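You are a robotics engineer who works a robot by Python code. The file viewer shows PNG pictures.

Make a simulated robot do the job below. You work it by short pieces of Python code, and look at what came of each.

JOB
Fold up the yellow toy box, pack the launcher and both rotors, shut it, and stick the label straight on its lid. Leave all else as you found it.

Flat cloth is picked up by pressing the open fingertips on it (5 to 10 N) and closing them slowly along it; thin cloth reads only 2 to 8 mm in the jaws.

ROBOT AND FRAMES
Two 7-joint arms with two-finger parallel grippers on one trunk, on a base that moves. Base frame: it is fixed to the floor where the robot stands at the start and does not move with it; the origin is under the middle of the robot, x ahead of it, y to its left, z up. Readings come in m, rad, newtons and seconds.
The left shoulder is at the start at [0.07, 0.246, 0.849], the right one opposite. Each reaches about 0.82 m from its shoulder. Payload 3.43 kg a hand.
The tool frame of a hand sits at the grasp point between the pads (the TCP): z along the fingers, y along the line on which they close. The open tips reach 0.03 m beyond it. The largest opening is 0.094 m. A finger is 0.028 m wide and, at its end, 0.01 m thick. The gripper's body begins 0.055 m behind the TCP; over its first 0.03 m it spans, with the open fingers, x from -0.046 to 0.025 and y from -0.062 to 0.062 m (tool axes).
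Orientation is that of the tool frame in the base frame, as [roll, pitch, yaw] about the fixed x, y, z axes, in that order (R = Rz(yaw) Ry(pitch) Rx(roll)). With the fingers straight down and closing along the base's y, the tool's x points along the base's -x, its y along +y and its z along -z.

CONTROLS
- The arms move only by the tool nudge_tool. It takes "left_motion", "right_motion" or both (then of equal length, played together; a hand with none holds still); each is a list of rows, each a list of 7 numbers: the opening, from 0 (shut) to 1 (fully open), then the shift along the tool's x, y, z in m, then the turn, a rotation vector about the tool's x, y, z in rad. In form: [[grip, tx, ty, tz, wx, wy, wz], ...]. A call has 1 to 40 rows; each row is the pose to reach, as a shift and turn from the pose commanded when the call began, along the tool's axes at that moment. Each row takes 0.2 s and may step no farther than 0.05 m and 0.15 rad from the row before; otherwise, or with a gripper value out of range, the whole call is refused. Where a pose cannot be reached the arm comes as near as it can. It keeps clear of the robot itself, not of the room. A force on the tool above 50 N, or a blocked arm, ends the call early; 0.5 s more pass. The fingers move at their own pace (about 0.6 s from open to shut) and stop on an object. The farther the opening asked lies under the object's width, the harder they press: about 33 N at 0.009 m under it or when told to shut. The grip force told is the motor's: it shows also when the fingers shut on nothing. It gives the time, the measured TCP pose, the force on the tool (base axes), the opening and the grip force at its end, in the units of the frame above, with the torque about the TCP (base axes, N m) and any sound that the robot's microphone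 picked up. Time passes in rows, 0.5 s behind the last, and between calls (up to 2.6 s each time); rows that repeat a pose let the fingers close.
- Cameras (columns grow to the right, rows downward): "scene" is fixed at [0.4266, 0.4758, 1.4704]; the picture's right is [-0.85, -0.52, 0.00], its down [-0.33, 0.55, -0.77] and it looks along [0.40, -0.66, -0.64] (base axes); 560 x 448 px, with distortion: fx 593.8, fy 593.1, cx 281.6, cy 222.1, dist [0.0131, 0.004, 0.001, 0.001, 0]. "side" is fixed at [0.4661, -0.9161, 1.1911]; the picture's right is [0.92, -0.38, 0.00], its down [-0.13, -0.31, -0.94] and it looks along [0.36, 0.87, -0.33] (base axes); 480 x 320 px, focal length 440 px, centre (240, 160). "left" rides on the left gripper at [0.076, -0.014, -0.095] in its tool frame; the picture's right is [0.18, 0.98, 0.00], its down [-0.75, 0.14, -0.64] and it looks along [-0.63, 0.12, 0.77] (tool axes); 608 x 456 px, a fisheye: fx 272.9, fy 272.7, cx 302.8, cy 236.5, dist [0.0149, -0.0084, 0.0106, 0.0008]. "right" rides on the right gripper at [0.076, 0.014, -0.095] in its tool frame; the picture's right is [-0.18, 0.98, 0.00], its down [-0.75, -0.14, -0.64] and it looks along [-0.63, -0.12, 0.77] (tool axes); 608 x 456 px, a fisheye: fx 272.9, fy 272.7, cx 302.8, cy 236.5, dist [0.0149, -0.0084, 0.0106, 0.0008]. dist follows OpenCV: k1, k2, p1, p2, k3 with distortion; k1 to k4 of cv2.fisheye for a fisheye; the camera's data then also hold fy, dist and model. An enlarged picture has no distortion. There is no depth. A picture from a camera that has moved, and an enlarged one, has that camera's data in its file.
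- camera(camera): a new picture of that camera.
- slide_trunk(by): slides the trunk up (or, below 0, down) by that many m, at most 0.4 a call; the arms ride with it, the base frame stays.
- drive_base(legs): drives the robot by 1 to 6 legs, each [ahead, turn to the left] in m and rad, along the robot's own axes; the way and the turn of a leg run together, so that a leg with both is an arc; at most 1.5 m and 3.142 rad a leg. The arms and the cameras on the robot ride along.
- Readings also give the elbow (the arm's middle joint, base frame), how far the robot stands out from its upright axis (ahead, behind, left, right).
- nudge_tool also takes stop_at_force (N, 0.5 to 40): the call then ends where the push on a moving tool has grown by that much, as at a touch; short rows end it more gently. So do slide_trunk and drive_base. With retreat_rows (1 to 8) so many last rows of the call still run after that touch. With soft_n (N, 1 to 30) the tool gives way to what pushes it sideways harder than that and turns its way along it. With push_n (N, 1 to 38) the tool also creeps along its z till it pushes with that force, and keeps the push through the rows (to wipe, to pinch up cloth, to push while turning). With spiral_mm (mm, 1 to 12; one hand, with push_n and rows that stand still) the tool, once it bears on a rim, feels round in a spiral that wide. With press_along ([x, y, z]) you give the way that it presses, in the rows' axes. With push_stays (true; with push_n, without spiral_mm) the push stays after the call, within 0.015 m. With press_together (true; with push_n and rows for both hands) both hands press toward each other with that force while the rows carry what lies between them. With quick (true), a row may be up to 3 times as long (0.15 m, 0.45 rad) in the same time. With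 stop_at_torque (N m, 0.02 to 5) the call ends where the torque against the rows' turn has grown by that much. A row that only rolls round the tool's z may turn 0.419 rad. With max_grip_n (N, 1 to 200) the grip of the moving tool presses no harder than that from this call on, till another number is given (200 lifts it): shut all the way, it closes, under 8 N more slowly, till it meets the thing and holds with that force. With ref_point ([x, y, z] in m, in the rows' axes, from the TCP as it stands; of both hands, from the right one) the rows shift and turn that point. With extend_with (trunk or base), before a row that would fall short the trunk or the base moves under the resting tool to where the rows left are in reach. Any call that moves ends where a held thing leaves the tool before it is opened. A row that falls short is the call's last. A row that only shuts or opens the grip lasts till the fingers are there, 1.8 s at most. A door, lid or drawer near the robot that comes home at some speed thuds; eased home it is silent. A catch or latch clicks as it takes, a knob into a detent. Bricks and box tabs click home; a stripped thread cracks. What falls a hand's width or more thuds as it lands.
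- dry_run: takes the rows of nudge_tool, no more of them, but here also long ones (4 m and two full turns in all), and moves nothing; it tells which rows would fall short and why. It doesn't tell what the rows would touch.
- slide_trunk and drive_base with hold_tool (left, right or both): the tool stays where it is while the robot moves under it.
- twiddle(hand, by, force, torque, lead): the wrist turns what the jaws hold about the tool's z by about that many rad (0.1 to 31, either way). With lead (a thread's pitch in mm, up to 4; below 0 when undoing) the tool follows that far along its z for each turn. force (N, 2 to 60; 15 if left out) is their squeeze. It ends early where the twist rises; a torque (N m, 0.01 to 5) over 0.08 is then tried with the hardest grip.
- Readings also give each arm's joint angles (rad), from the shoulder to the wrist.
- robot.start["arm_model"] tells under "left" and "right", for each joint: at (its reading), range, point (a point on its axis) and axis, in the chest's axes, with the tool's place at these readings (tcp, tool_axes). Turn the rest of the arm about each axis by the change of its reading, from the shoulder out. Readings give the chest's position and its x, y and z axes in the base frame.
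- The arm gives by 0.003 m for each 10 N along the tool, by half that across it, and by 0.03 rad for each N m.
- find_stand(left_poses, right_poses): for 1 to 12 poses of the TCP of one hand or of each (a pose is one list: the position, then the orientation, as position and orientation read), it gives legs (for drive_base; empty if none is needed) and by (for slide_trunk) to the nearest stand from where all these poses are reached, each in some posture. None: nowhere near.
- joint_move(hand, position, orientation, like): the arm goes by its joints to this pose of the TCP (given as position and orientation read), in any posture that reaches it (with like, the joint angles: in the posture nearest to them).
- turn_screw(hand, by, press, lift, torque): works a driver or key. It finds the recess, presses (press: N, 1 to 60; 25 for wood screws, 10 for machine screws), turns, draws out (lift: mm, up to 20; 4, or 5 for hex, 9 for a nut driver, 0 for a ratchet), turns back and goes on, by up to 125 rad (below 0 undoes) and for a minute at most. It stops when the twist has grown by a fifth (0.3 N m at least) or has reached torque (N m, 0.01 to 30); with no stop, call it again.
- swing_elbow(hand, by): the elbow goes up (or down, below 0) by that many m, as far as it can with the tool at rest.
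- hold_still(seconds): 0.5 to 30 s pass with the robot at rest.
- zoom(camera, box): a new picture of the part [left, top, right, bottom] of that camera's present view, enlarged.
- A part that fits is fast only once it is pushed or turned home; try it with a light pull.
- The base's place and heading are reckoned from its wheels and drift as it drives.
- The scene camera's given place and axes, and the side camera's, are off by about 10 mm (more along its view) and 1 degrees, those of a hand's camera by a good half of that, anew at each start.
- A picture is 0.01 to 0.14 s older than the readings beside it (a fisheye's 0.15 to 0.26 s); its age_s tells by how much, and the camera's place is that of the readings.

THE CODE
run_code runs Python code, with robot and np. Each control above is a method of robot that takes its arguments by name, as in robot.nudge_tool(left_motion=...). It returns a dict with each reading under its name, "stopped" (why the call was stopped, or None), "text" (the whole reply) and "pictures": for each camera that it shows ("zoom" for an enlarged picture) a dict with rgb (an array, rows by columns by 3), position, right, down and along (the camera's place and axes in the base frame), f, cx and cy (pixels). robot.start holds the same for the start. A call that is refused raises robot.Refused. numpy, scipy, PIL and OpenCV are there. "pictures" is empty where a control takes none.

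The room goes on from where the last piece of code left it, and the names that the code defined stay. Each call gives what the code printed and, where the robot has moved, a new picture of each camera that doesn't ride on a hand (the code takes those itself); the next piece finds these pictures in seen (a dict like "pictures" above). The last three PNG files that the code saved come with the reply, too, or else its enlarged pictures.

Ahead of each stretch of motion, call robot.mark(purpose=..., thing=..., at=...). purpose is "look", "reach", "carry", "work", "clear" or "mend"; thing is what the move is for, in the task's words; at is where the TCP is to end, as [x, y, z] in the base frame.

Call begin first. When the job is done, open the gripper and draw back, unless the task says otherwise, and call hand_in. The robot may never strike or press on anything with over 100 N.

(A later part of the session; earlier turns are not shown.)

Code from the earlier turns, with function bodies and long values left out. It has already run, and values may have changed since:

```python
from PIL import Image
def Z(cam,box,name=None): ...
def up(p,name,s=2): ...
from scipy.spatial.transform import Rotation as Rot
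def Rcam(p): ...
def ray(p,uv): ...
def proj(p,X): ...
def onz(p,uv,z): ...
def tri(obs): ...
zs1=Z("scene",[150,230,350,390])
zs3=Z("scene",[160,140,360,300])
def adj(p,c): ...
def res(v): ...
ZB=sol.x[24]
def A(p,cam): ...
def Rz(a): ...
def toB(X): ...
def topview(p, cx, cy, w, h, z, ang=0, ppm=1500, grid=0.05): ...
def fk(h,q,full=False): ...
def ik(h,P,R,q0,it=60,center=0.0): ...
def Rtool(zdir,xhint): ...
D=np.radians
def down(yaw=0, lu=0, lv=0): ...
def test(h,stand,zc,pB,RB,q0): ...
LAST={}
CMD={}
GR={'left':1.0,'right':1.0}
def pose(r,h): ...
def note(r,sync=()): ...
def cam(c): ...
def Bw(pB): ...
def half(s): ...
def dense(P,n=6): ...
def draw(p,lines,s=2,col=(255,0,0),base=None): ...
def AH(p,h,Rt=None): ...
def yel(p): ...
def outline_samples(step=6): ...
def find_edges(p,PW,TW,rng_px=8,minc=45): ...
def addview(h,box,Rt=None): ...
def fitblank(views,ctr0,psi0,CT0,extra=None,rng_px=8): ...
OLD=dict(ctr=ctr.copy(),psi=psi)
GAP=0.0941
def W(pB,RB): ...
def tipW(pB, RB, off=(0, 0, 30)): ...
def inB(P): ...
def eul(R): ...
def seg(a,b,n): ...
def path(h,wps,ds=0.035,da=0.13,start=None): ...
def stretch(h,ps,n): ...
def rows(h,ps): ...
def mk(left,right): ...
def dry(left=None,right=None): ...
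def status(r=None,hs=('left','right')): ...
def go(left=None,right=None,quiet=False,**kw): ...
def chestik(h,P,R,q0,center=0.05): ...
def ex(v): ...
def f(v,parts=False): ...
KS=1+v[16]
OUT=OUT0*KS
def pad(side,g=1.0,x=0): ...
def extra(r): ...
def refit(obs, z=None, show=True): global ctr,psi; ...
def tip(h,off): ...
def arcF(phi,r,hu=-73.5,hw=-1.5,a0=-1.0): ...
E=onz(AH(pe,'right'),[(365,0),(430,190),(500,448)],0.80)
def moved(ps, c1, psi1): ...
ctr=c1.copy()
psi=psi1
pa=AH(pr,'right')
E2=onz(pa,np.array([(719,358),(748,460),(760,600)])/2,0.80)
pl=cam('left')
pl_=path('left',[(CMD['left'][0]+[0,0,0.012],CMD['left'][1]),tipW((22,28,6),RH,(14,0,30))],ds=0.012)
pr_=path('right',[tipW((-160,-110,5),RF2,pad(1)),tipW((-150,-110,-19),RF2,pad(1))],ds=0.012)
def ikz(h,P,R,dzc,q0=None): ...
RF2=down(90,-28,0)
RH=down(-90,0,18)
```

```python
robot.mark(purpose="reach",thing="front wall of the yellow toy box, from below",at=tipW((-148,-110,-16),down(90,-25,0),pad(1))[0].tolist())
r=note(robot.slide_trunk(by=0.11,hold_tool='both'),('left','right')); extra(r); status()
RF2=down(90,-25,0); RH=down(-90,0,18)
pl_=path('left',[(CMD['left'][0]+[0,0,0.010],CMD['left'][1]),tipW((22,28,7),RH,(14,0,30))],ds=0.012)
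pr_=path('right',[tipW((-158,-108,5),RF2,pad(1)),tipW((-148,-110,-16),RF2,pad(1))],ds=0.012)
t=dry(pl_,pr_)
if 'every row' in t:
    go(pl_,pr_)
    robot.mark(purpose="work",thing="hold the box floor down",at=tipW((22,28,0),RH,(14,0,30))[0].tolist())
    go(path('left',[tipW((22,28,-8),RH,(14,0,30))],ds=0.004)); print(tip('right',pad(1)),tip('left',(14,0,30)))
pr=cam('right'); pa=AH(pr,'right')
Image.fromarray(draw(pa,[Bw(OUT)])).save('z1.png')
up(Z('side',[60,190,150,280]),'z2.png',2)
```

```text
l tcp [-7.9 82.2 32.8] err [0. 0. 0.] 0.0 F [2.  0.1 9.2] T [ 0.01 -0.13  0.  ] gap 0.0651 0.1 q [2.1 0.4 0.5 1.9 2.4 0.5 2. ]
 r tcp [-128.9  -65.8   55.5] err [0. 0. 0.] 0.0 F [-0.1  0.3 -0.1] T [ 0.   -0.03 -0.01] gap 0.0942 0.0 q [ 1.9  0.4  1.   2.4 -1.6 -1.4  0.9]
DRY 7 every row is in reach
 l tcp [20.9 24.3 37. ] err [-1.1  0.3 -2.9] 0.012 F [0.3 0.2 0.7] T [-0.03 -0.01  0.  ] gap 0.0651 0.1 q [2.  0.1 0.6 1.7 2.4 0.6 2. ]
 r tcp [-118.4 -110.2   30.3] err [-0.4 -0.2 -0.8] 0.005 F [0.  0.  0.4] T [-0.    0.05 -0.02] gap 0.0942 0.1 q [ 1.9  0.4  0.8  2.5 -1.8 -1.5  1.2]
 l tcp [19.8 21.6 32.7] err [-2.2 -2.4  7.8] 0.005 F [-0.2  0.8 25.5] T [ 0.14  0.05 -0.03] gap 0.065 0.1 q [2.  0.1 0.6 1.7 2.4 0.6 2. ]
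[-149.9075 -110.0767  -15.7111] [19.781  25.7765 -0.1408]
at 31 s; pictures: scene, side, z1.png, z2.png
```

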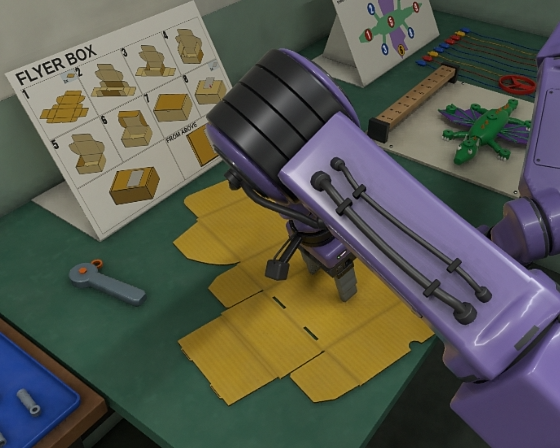

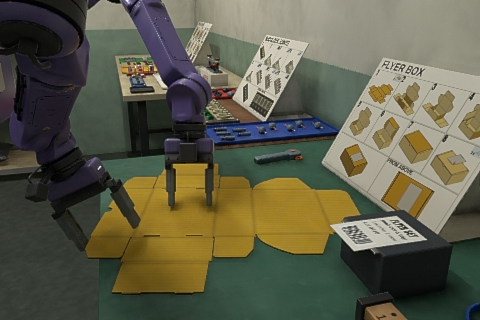

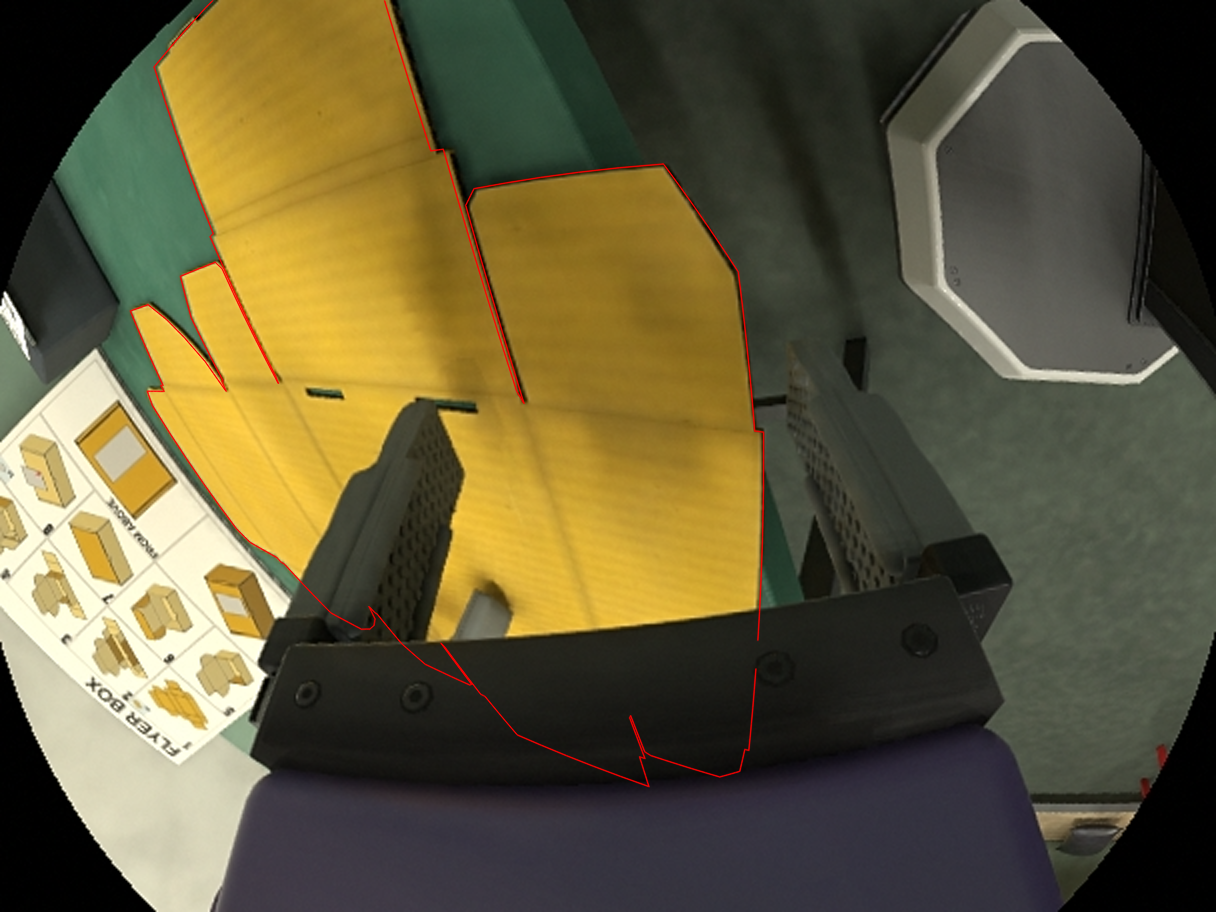

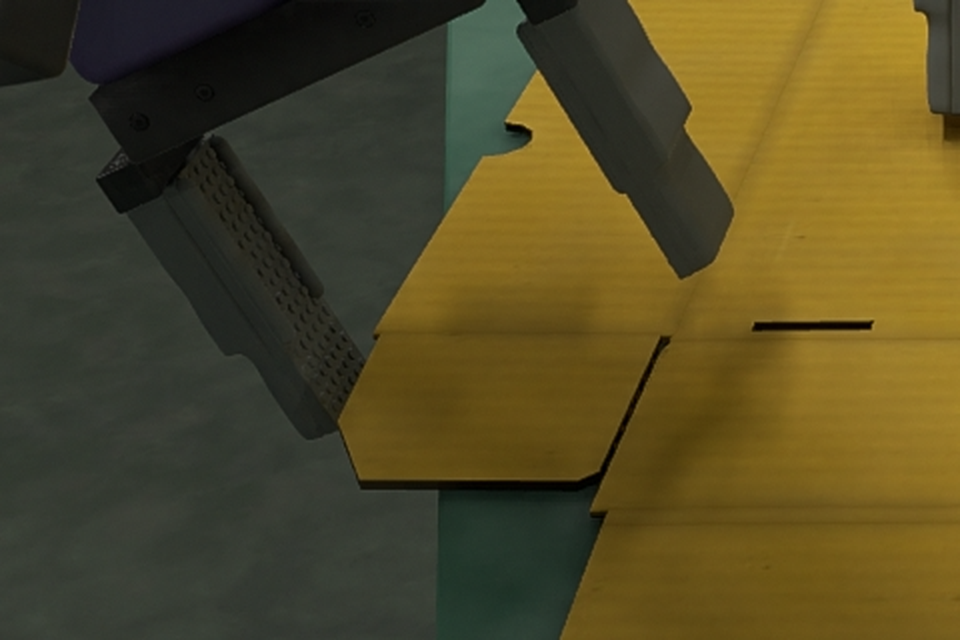

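```python
def arcF(phi,r,v=-108,hu=-73.5,hw=-1.5,a0=-1.2):
    a=D(phi+a0); return np.array([hu-r*np.cos(a),v,hw+r*np.sin(a)])
C=(0,47.05,16)
robot.mark(purpose="work",thing="fold up the front wall",at=tipW(arcF(115,70),RF2,C)[0].tolist())
ps=path('right',[tipW(arcF(0,72),RF2,C)],ds=0.003)
ps+=[(*tipW(arcF(p,70.5),RF2,C),1.0) for p in np.arange(3,31,3.)]
ps+=[ps[-1]]*3
r=go(right=ps); print(tip('right',C),tip('right',pad(1))); status(hs=['left'])
pr=cam('right'); pa=AH(pr,'right')
Image.fromarray(draw(pa,[Bw(OUT)])).save('z1.png')
up(Z('side',[60,170,180,270]),'z2.png',2)
```

```text
r tcp [-102.4 -108.3   65.8] err [-3.  -0.3 -1. ] 0.009 F [-3.6 -0.8 -3. ] T [-0.03  0.07  0.05] gap 0.0942 0.0 q [ 2.   0.5  0.9  2.5 -1.7 -1.5  1.1]
[-138.6029 -108.4291   31.7298] [-132.7973 -108.4508   18.9903]
 l tcp [20.1 21.5 32.6] err [-1.9 -2.5  7.7] 0.008 F [-0.6  0.5 23.6] T [0.12 0.04 0.08] gap 0.065 0.1 q [2.  0.1 0.6 1.6 2.4 0.6 2. ]
at 34 s; pictures: scene, side, z1.png, z2.png
```

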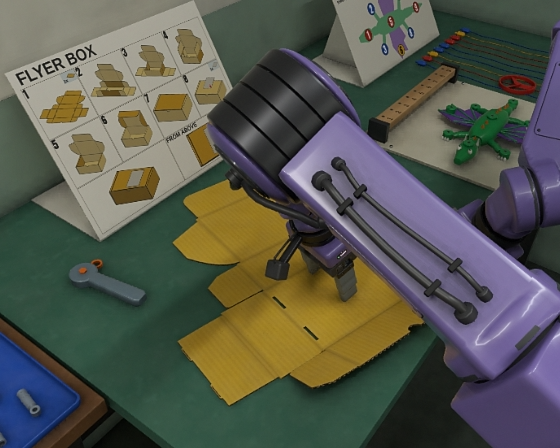

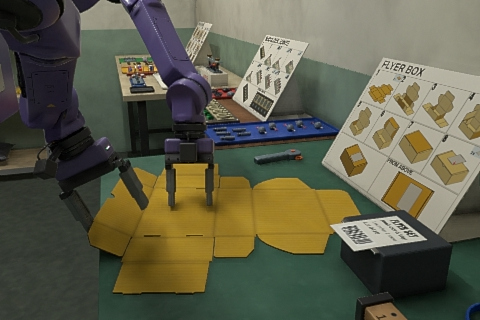

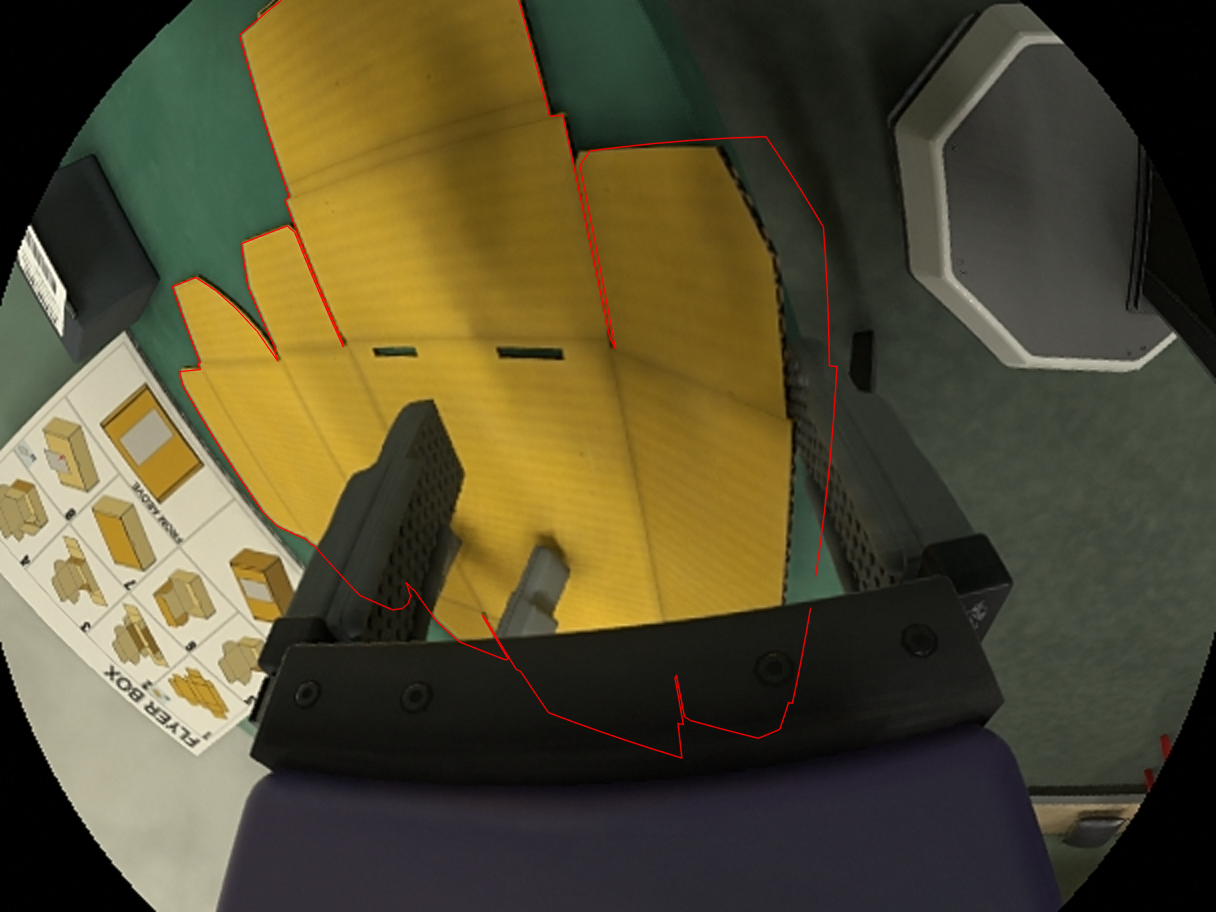

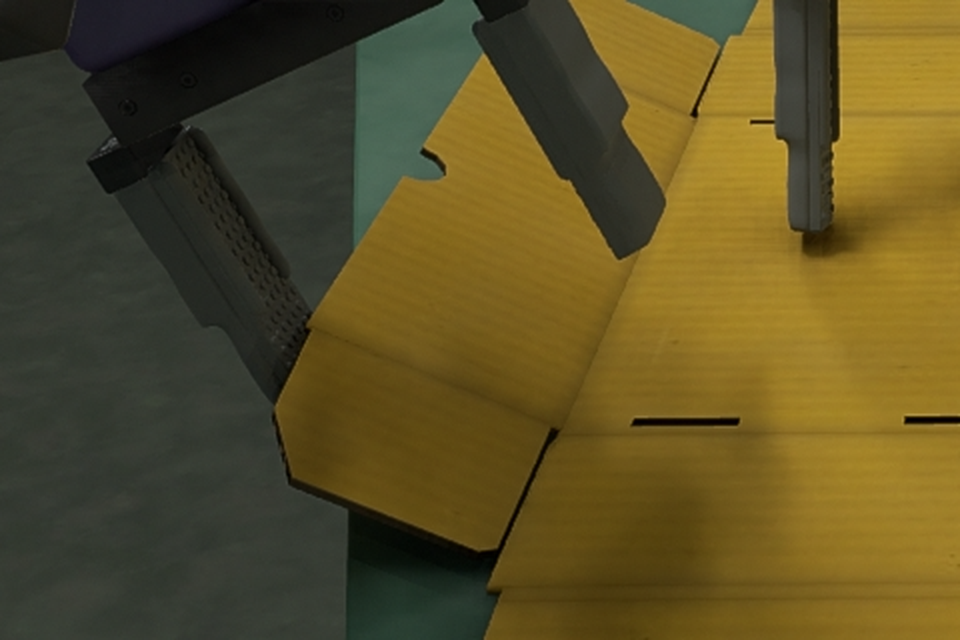

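```python
def faceF(phi,r,v):
    a=D(phi); return np.array([-73.5-r*np.cos(a)-1.5*np.sin(a),v,-1.5+r*np.sin(a)-1.5*np.cos(a)])
def mom():
    F=-Rz(psi).T@np.array(LAST['right_wrist_force']); t=tip('right',pad(1)); d=t-[-73.5,0,-1.5]
    print('ang',np.degrees(np.arctan2(d[2],-d[0])).round(1),'M',((d[2]*F[0]-d[0]*F[2])/1000).round(3))
ps=[(*tipW(arcF(p,70.5,-108+(p-30)*0.3),RF2,C),1.0) for p in np.arange(36,67,6.)]
ps+=[(*tipW(faceF(p,58,-96+(p-72)*0.15),RF2,pad(1)),1.0) for p in np.arange(72,91,6.)]
ps2=[(*tipW(faceF(p,58,-93),RF2,pad(1)),1.0) for p in np.arange(96,121,6.)]
t=dry(right=ps+ps2)
if 'every row' in t:
    go(right=ps); mom()
    go(right=ps2); mom(); status(hs=['left'])
up(Z('side',[80,140,220,270]),'z2.png',2)
```

```text
DRY 15 every row is in reach
 r tcp [-48.5 -94.9 104.3] err [-3.5 -1.6  0.7] 0.01 F [-3.1 -2.4 -1.3] T [-0.06  0.17  0.06] gap 0.0942 0.0 q [ 2.   0.6  1.   2.3 -1.5 -1.4  0.8]
ang 84.8 M 0.193
 r tcp [-19.1 -93.6  97.7] err [-3.3 -0.6  1.1] 0.008 F [-3.4 -1.4  1.4] T [-0.05  0.21  0.02] gap 0.0942 0.0 q [ 2.   0.6  1.   2.2 -1.6 -1.4  0.7]
ang 114.7 M 0.213
 l tcp [20.2 21.5 32.6] err [-1.8 -2.4  7.7] 0.008 F [ 0.7  0.2 23.2] T [0.14 0.07 0.05] gap 0.065 0.0 q [2.  0.1 0.6 1.6 2.4 0.6 2. ]
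at 38 s; pictures: scene, side, z2.png
```

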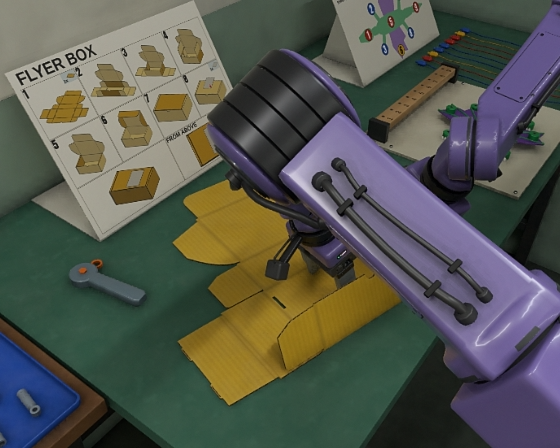

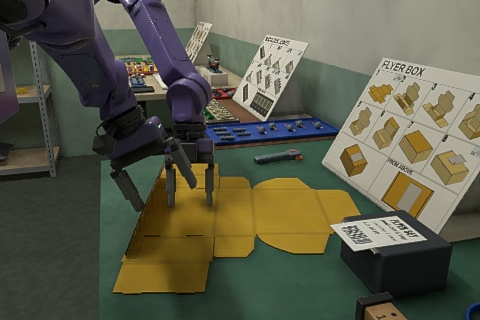

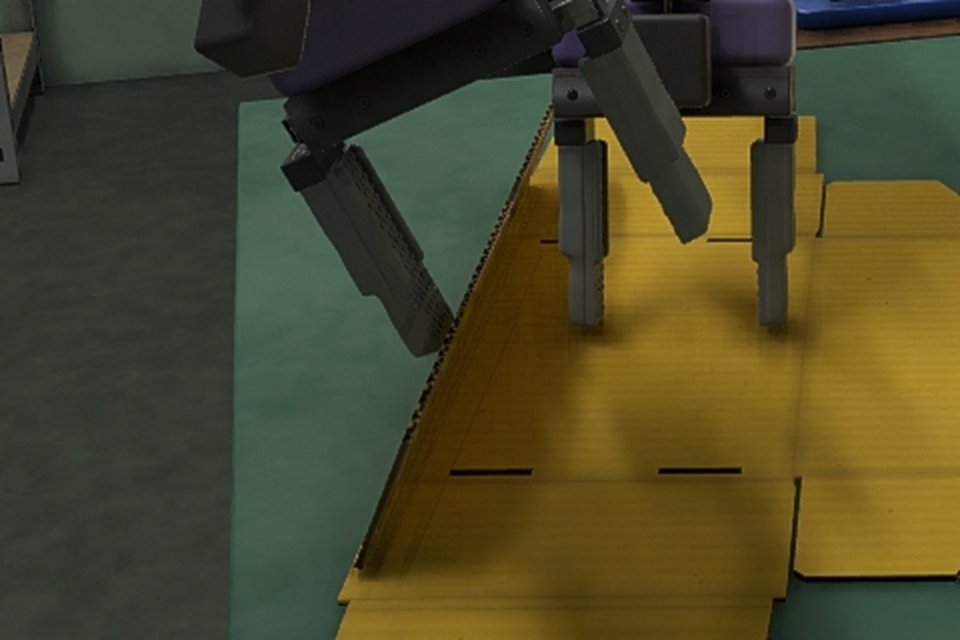

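```python
def ori(yaw,lean,az):
    # hand leans by lean deg toward the box direction az (deg from +u toward +v)
    ax=np.array([-np.sin(D(az)),np.cos(D(az)),0]); return Rot.from_rotvec(ax*D(lean)).as_matrix()@down(yaw)
TIP=(0,0,30)
RE=ori(115,14,205)
ps=path('right',[(*tipW((-78,-100,62),RF2,pad(1)),1.0),(*tipW((-108,-130,80),ori(100,20,190),pad(1)),1.0),(*tipW((-100,-150,92),RE,TIP),0.45),(*tipW((-112,-155,80),RE,TIP),0.1),(*tipW((-104,-158,22),RE,TIP),0.0)],ds=0.025)
robot.mark(purpose="reach",thing="right front ear",at=ps[-1][0].tolist())
t=dry(right=ps)
if 'every row' in t: go(right=ps)
zz=Z('side',[80,140,220,270]); up(zz,'z2.png',2)
pl=cam('left'); Image.fromarray(draw(AH(pl,'left'),[Bw(OUT)])).save('z1.png')
```

```text
DRY 11 right hand would fall short: row 6, 7, 8, 9, 10, 11 (row 6: joint 4 at its end (1 is at the shoulder); short by 0.016 m and 0.087 rad; the last pose is in reach with the trunk moved by 0.05 m; with extend_with the robot looks for a place from which the rows are in reach)
at 38 s; pictures: scene, side, z2.png, z1.png
```

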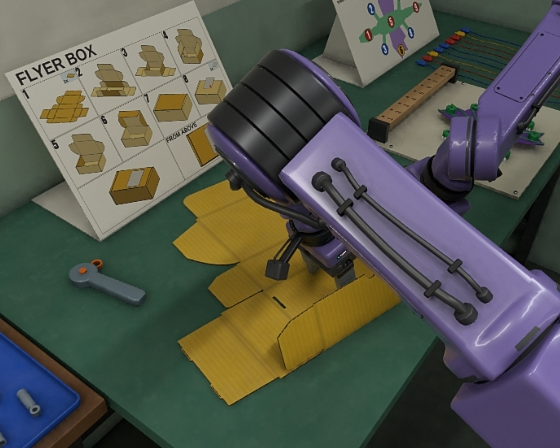

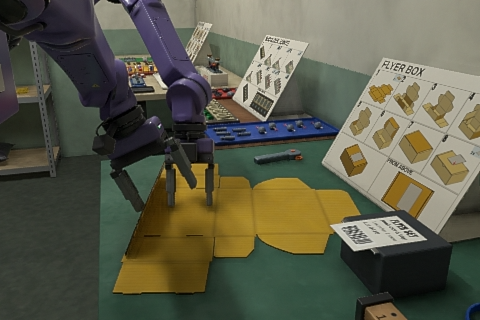

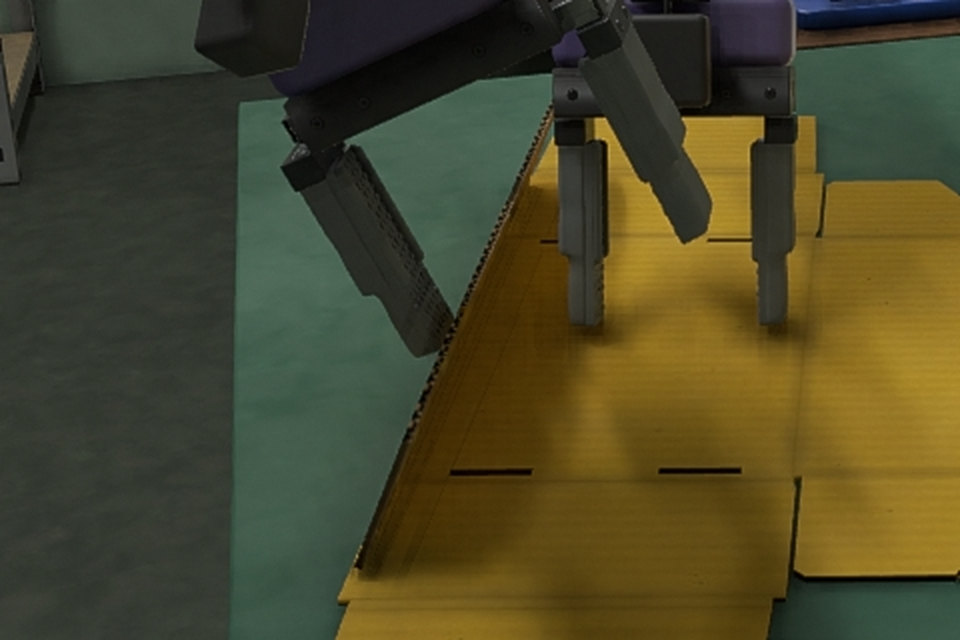

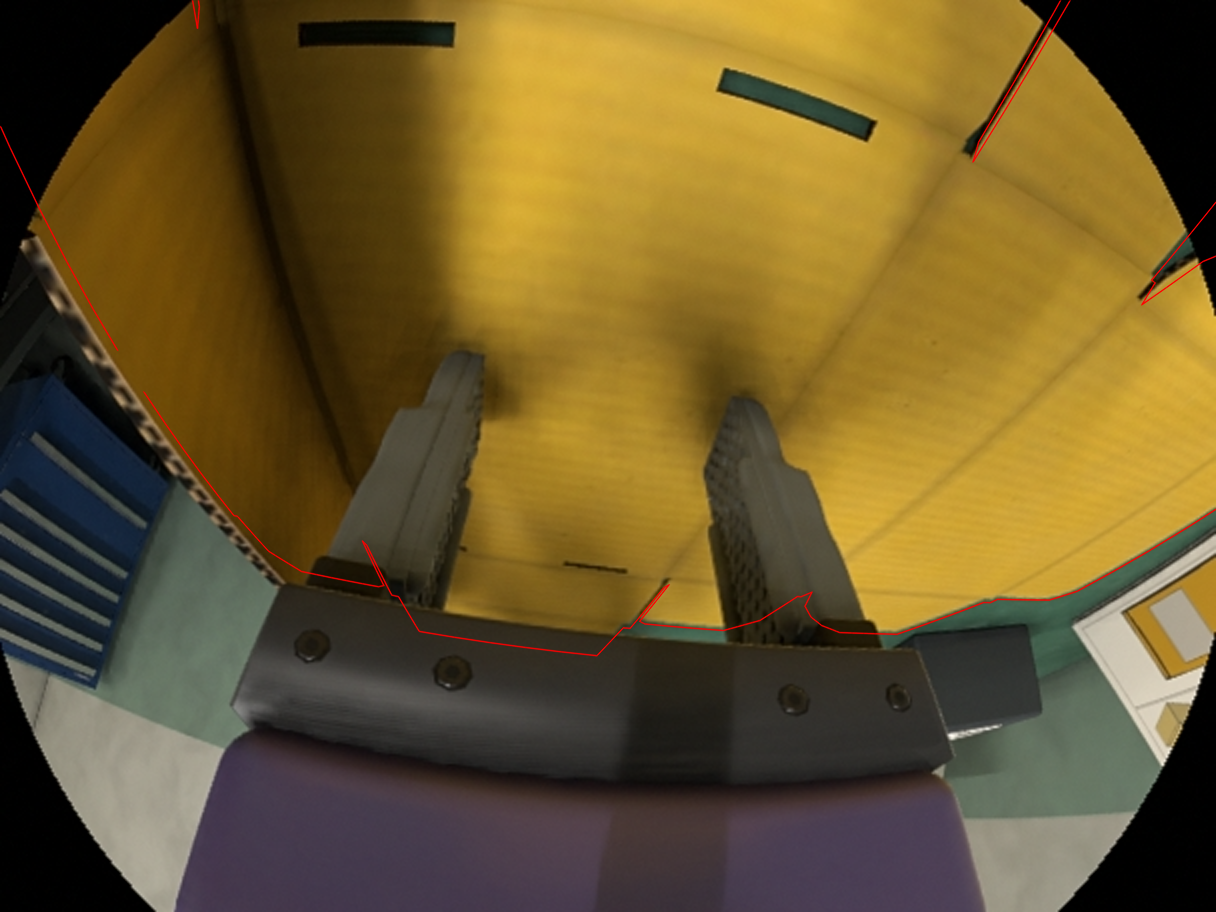

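```python
c0,p0=ctr.copy(),psi
ctr,psi=OLD['ctr'],OLD['psi']
print('creases',(toB(onz(A(zs1,'scene'),np.array([(600,335),(700,465),(400,480),(383,490),(490,178),(700,190),(960,520)])/2,ZB))*1000*KS).round(1))
print('creases',(toB(onz(A(zs3,'scene'),np.array([(300,463),(840,290),(470,262),(670,485)])/2,ZB))*1000*KS).round(1))
ctr,psi=c0,p0
from matplotlib.path import Path as MPath
```

```text
creases [[ 33.4 111.5  -0.1]
 [-22.5 111.6  -0.1]
 [ 13.  183.9  -0.1]
 [ 12.1 189.4  -0.1]
 [105.9 108.7  -0.1]
 [ 70.5  57.4  -0.1]
 [-73.8  61.5  -0.1]]
creases [[ 216.7   99.6   -0.1]
 [ 209.5 -100.9   -0.1]
 [ 286.4    1.5   -0.1]
 [ 148.6    2.6   -0.1]]
Traceback (most recent call last):
  File "code35", line 7, in <module>
    from matplotlib.path import Path as MPath
ModuleNotFoundError: No module named 'matplotlib'
at 38 s; pictures: none, as the robot has not moved
```

```python
HW=-1.5
def mir(P): return [(a,-b) for a,b in P]
def sym(P): return P+mir(P)[::-1]
PAN={} # name:(parent, hinge point, axis (positive = fold up), polygon)
PAN['floor']=(None,None,None,sym([(-73.3,112),(73.3,112)]))
PAN['F']=('floor',(-73.3,0),(0,1,0),sym([(-146.8,108.7),(-73.3,108.7)]))
PAN['B']=('floor',(73.3,0),(0,-1,0),sym([(73.3,108.7),(147.6,108.7)]))
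PAN['lid']=('B',(147.6,0),(0,-1,0),sym([(147.6,100.5),(286.4,100.5)]))
PAN['tuck']=('lid',(286.4,0),(0,-1,0),sym([(286.4,95),(343,93),(353,86),(357,76)]))
for s,n in((1,'L'),(-1,'R')):
    m=(lambda P:P) if s>0 else mir
    ear=[(74.5,108.7),(75,171),(79,175),(129,175),(142.4,150.5),(144.5,108.7)]
    PAN['eF'+n]=('F',(0,108.7*s),(s,0,0),m([(-a,b) for a,b in ear]))
    PAN['eB'+n]=('B',(0,108.7*s),(s,0,0),m(ear))
    PAN['w'+n]=('lid',(0,100.5*s),(s,0,0),m([(149,100.5),(156.5,121.7),(170.3,138.7),(186.6,153),(208.4,165.7),(257.6,165.7),(279.8,100.5)]))
    PAN['o'+n]=('floor',(0,112*s),(s,0,0),m([(-73,112),(-73,186),(73,186),(73,112)]))
    PAN['b'+n]=('o'+n,(0,186*s),(s,0,0),m([(-68.7,186),(-68.7,192.5),(68.7,192.5),(68.7,186)]))
    PAN['i'+n]=('b'+n,(0,192.5*s),(s,0,0),m([(-68.7,192.5),(-66,265.9),(66,265.9),(68.7,192.5)]))
ANG={k:0.0 for k in PAN}
def xf(n,ang):
    par,hp,ax,_=PAN[n]
    if par is None: return np.eye(3),np.zeros(3)
    Rp,tp=xf(par,ang); R=Rot.from_rotvec(np.array(ax)*D(ang[n])).as_matrix(); c=np.r_[hp,HW]
    return Rp@R,Rp@(c-R@c)+tp
def pp(n,u,v,w=0,ang=None):
    R,t=xf(n,{**ANG,**(ang or {})}); return R@np.array([u,v,w],float)+t
def wire(ang=None,ws=(0,)):
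    a={**ANG,**(ang or {})}; out=[]
    for n in PAN:
        R,t=xf(n,a); P=PAN[n][3]
        for w in ws: out.append(Bw(np.array([(x,y,w) for x,y in P+P[:1]])@R.T+t))
    return out
def boxpts(x,y,z,st=6):
    g=[np.linspace(a,b,max(2,int(abs(b-a)/st)+2)) for a,b in(x,y,z)]
    G=np.array(np.meshgrid(*g)).reshape(3,-1).T
    return G[np.any([(G[:,i]==g[i][0])|(G[:,i]==g[i][-1]) for i in range(3)],axis=0)]
def handpts(h,g):
    a=g*GAP*500; d={}
    for s,n in((1,'+'),(-1,'-')):
        d['tip'+n]=boxpts((-14,14),(s*a,s*(a+10)),(8,30),4); d['fin'+n]=boxpts((-17,17),(s*a,s*(a+15)),(-55,8))
    d['body']=np.vstack([boxpts((-25,25),(-56,56),(-75,-55),8),boxpts((-29,29),(-56,56),(-110,-75),8)])
    d['block']=boxpts((-47,-25),(-17,17),(-112,-70),8)
    cy=-14 if h=='left' else 14
    d['cam']=np.vstack([boxpts((62,98),(cy-16,cy+16),(-122,-88),8),boxpts((30,70),(cy-8,cy+8),(-135,-112),8)])
    th=np.linspace(0,2*np.pi,24,endpoint=False)
    d['wrist']=np.array([(r*np.cos(t),r*np.sin(t),z) for z,r in[(z,40) for z in range(-110,-160,-12)]+[(z,55) for z in range(-160,-250,-12)] for t in th])
    return d
def polyd(P,Q):
    P=np.array(P,float); A_=P;B_=np.roll(P,-1,0); d=B_-A_
    t=np.clip(((Q[:,None]-A_)*d).sum(2)/(d*d).sum(1),0,1); dist=np.linalg.norm(Q[:,None]-A_-t[...,None]*d,axis=2).min(1)
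    cr=d[:,0]*(Q[:,None,1]-A_[:,1])-d[:,1]*(Q[:,None,0]-A_[:,0]); ins=(cr>=0).all(1)|(cr<=0).all(1)
    return np.where(ins,0,dist)
def HB(h,ps):
    P,R=ps[0],ps[1]; g=ps[2] if len(ps)>2 else GR[h]; RB=Rz(psi).T@R; o=inB(P)
    return {k:X@RB.T+o for k,X in handpts(h,g).items()}
def clear(h,ps,ang=None,lim=8,skip=('floor',)):
    a={**ANG,**(ang or {})}; out={}; H=HB(h,ps)
    for n in PAN:
        if n in skip: continue
        R,t=xf(n,a)
        for k,X in H.items():
            L=(X-t)@R
            if np.abs(L[:,2]).min()>lim+5: continue
            d=np.hypot(polyd(PAN[n][3],L[:,:2]),np.maximum(np.abs(L[:,2]+1.5)-1.5,0)).min()
            if d<lim: out[k+':'+n]=round(float(d),1)
    lo={k:X[:,2].min()+3 for k,X in H.items()}; k=min(lo,key=lo.get)
    if lo[k]<lim: out[k+':table']=round(float(lo[k]),1)
    return out
from scipy.spatial import cKDTree
def hands(pl,pr):
    a=np.vstack(list(HB('left',pl).values()));b=np.vstack(list(HB('right',pr).values())); return round(float(cKDTree(a).query(b)[0].min()),1)
def now(h): return (*pose(LAST,h),LAST[h+'_finger_gap']/GAP)
def push(n,u,v,ang,RB,off,pen=2.0,side=-1):
    # TCP pose that puts the tool point off on the panel's outer (side -1) or inner face, pen mm deep
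    w=(-3+pen) if side<0 else -pen
    return tipW(pp(n,u,v,w,ang),RB,off)
ANG['F']=90
RE0=ori(90,10,180)
def earR(a):
    yaw=90+np.clip(a,0,120)*0.6; RB=ori(yaw,12,180+a*0.8); g=np.interp(a,[0,60,115],[1,0.6,0.35])
    x=-14   # the pad's corner nearer the hinge leads
    return (*push('eFR',-73.3-22,-108.7-38,{'eFR':a},RB,pad(1,g,x)),g)
for a in(-15,0,20,40,60,80,100,115):
    p=earR(a); print(a,inB(p[0]).round(0),ikz('right',p[0],p[1],0),clear('right',p,{'eFR':max(a,0)}),hands(now('left'),p))
```

```text
-15 [ -43. -158.   60.] (array([ 1.95,  0.77,  0.89,  2.28, -1.48, -1.34,  0.46]), np.float64(0.0)) {'tip+:eFR': 7.9} 115.7
0 [ -33. -161.   60.] (array([ 1.93,  0.82,  0.89,  2.27, -1.51, -1.3 ,  0.4 ]), np.float64(0.0)) {'tip+:eFR': 0.0, 'fin+:eFR': 2.6} 118.2
20 [ -24. -151.   58.] (array([ 1.91,  0.83,  0.92,  2.23, -1.51, -1.24,  0.14]), np.float64(0.0)) {'tip+:eFR': 0.0, 'fin+:eFR': 2.1} 111.0
40 [ -17. -140.   57.] (array([ 1.88,  0.82,  0.94,  2.19, -1.49, -1.17, -0.14]), np.float64(0.0)) {'tip+:eFR': 0.0, 'fin+:eFR': 1.7} 99.5
60 [ -14. -127.   55.] (array([ 1.86,  0.8 ,  0.96,  2.15, -1.45, -1.12, -0.4 ]), np.float64(0.0)) {'tip+:eFR': 0.0, 'fin+:eFR': 1.3} 81.8
80 [ -12. -112.   54.] (array([ 1.84,  0.77,  0.99,  2.1 , -1.38, -1.09, -0.67]), np.float64(0.0)) {'tip+:eFR': 0.0, 'fin+:eFR': 0.8} 63.9
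100 [-15. -98.  53.] (array([ 1.82,  0.73,  1.01,  2.05, -1.29, -1.09, -0.92]), np.float64(0.0)) {'tip+:eFR': 0.0, 'fin+:eFR': 0.4} 50.0
115 [-20. -88.  52.] (array([ 1.8 ,  0.7 ,  1.03,  2.02, -1.23, -1.1 , -1.1 ]), np.float64(0.0)) {'tip+:eFR': 0.0, 'fin+:eFR': 0.1, 'tip-:eFR': 7.2, 'fin-:eFR': 6.6} 44.8
at 38 s; pictures: none, as the robot has not moved
```

```python
RE0=ori(90,12,180)
ps=path('right',[(*tipW((-78,-105,56),RF2,pad(1)),1.0),(*tipW((-100,-135,42),ori(90,18,180),pad(1)),1.0),(*tipW((-92,-160,22),RE0,pad(1)),1.0)],ds=0.02)
robot.mark(purpose="reach",thing="right front ear",at=ps[-1][0].tolist())
t=dry(right=ps)
if 'every row' in t: go(right=ps)
def show(c,box=None,ang=None,name='z1.png',s=2,lines=None):
    p=Z(c,box) if box else cam(c); pa=AH(p,c) if c in('left','right') else FX(p,c)
    Image.fromarray(draw(pa,lines if lines is not None else wire(ang),s)).save(name); return pa
def FX(p,c): return A(p,c)
sd=show('side',[80,140,220,270],name='z2.png'); pl=show('left')
```

```text
DRY 6 every row is in reach
 r tcp [ -60.  -157.9   64.9] err [-7.8  2.1  3.8] 0.018 F [-8.6  3.7 10.3] T [ 0.17  0.53 -0.08] gap 0.0942 0.1 q [ 2.   0.8  0.9  2.3 -1.5 -1.3  0.5]
at 39 s; pictures: scene, side, z2.png, z1.png
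```

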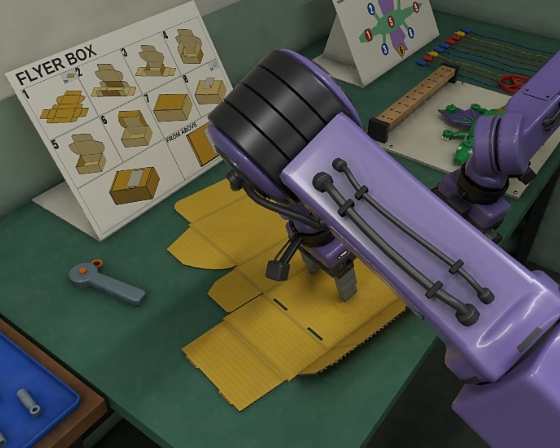

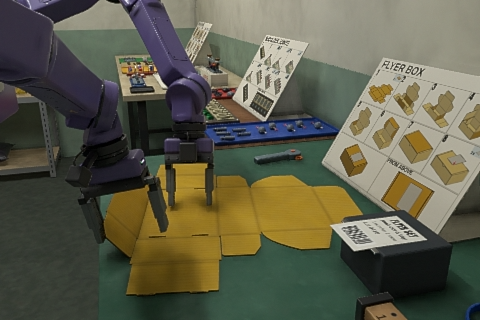

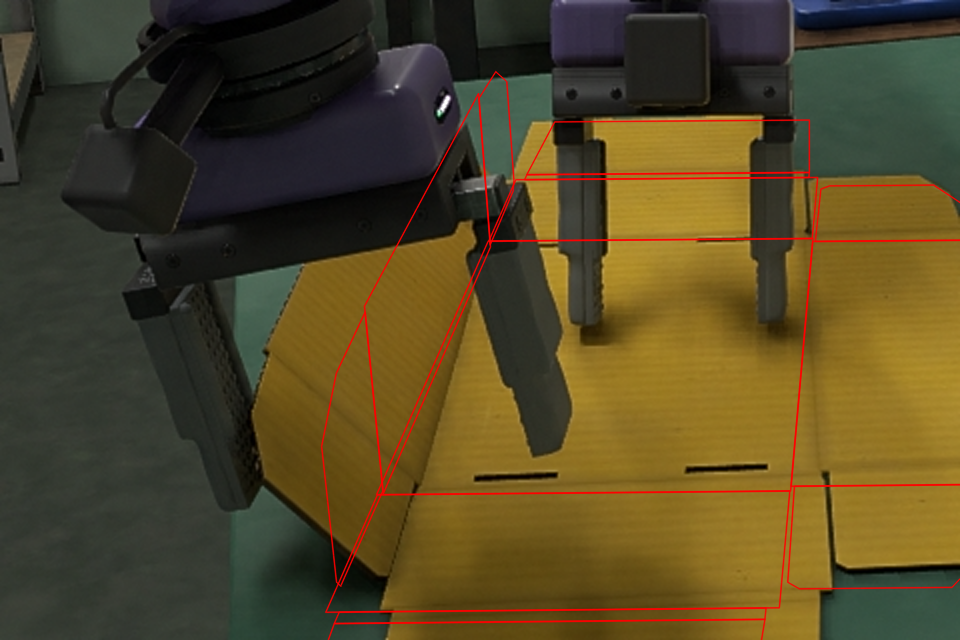

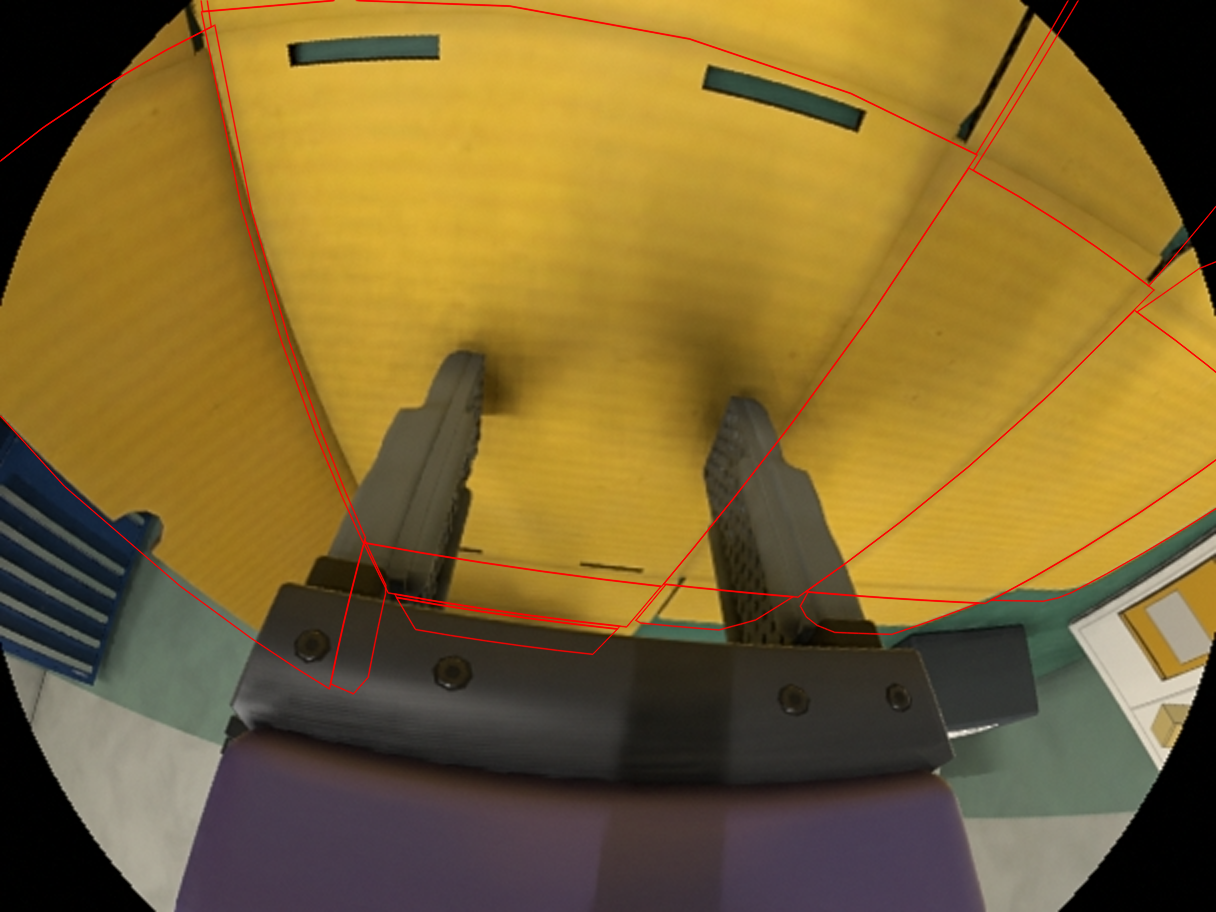

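```python
P,R,_=now('right'); print(tip('right',pad(1)))
ps=path('right',[(P+Rz(psi)@[-0.003,0,0.001],CMD['right'][1],1.0),(P+Rz(psi)@[-0.014,0.012,0.006],CMD['right'][1],1.0)],ds=0.005)
robot.mark(purpose="mend",thing="front wall, caught by the finger",at=ps[-1][0].tolist())
go(right=ps); print(tip('right',pad(1)))
sd=show('side',[80,140,220,270],name='z2.png',lines=[]); pl=show('left',lines=[]); pr=show('right',name='z3.png',lines=[])
```

```text
[-100.276  -157.2538   26.2909]
 r tcp [ -75.6 -146.5   71.1] err [-1.6 -0.6  0.2] 0.006 F [-0.9  0.6 -0.1] T [-0.03 -0.    0.  ] gap 0.0942 0.0 q [ 2.   0.8  0.9  2.4 -1.5 -1.3  0.6]
[-115.214  -146.2132   31.8086]
at 41 s; pictures: scene, side, z2.png, z1.png, z3.png
```

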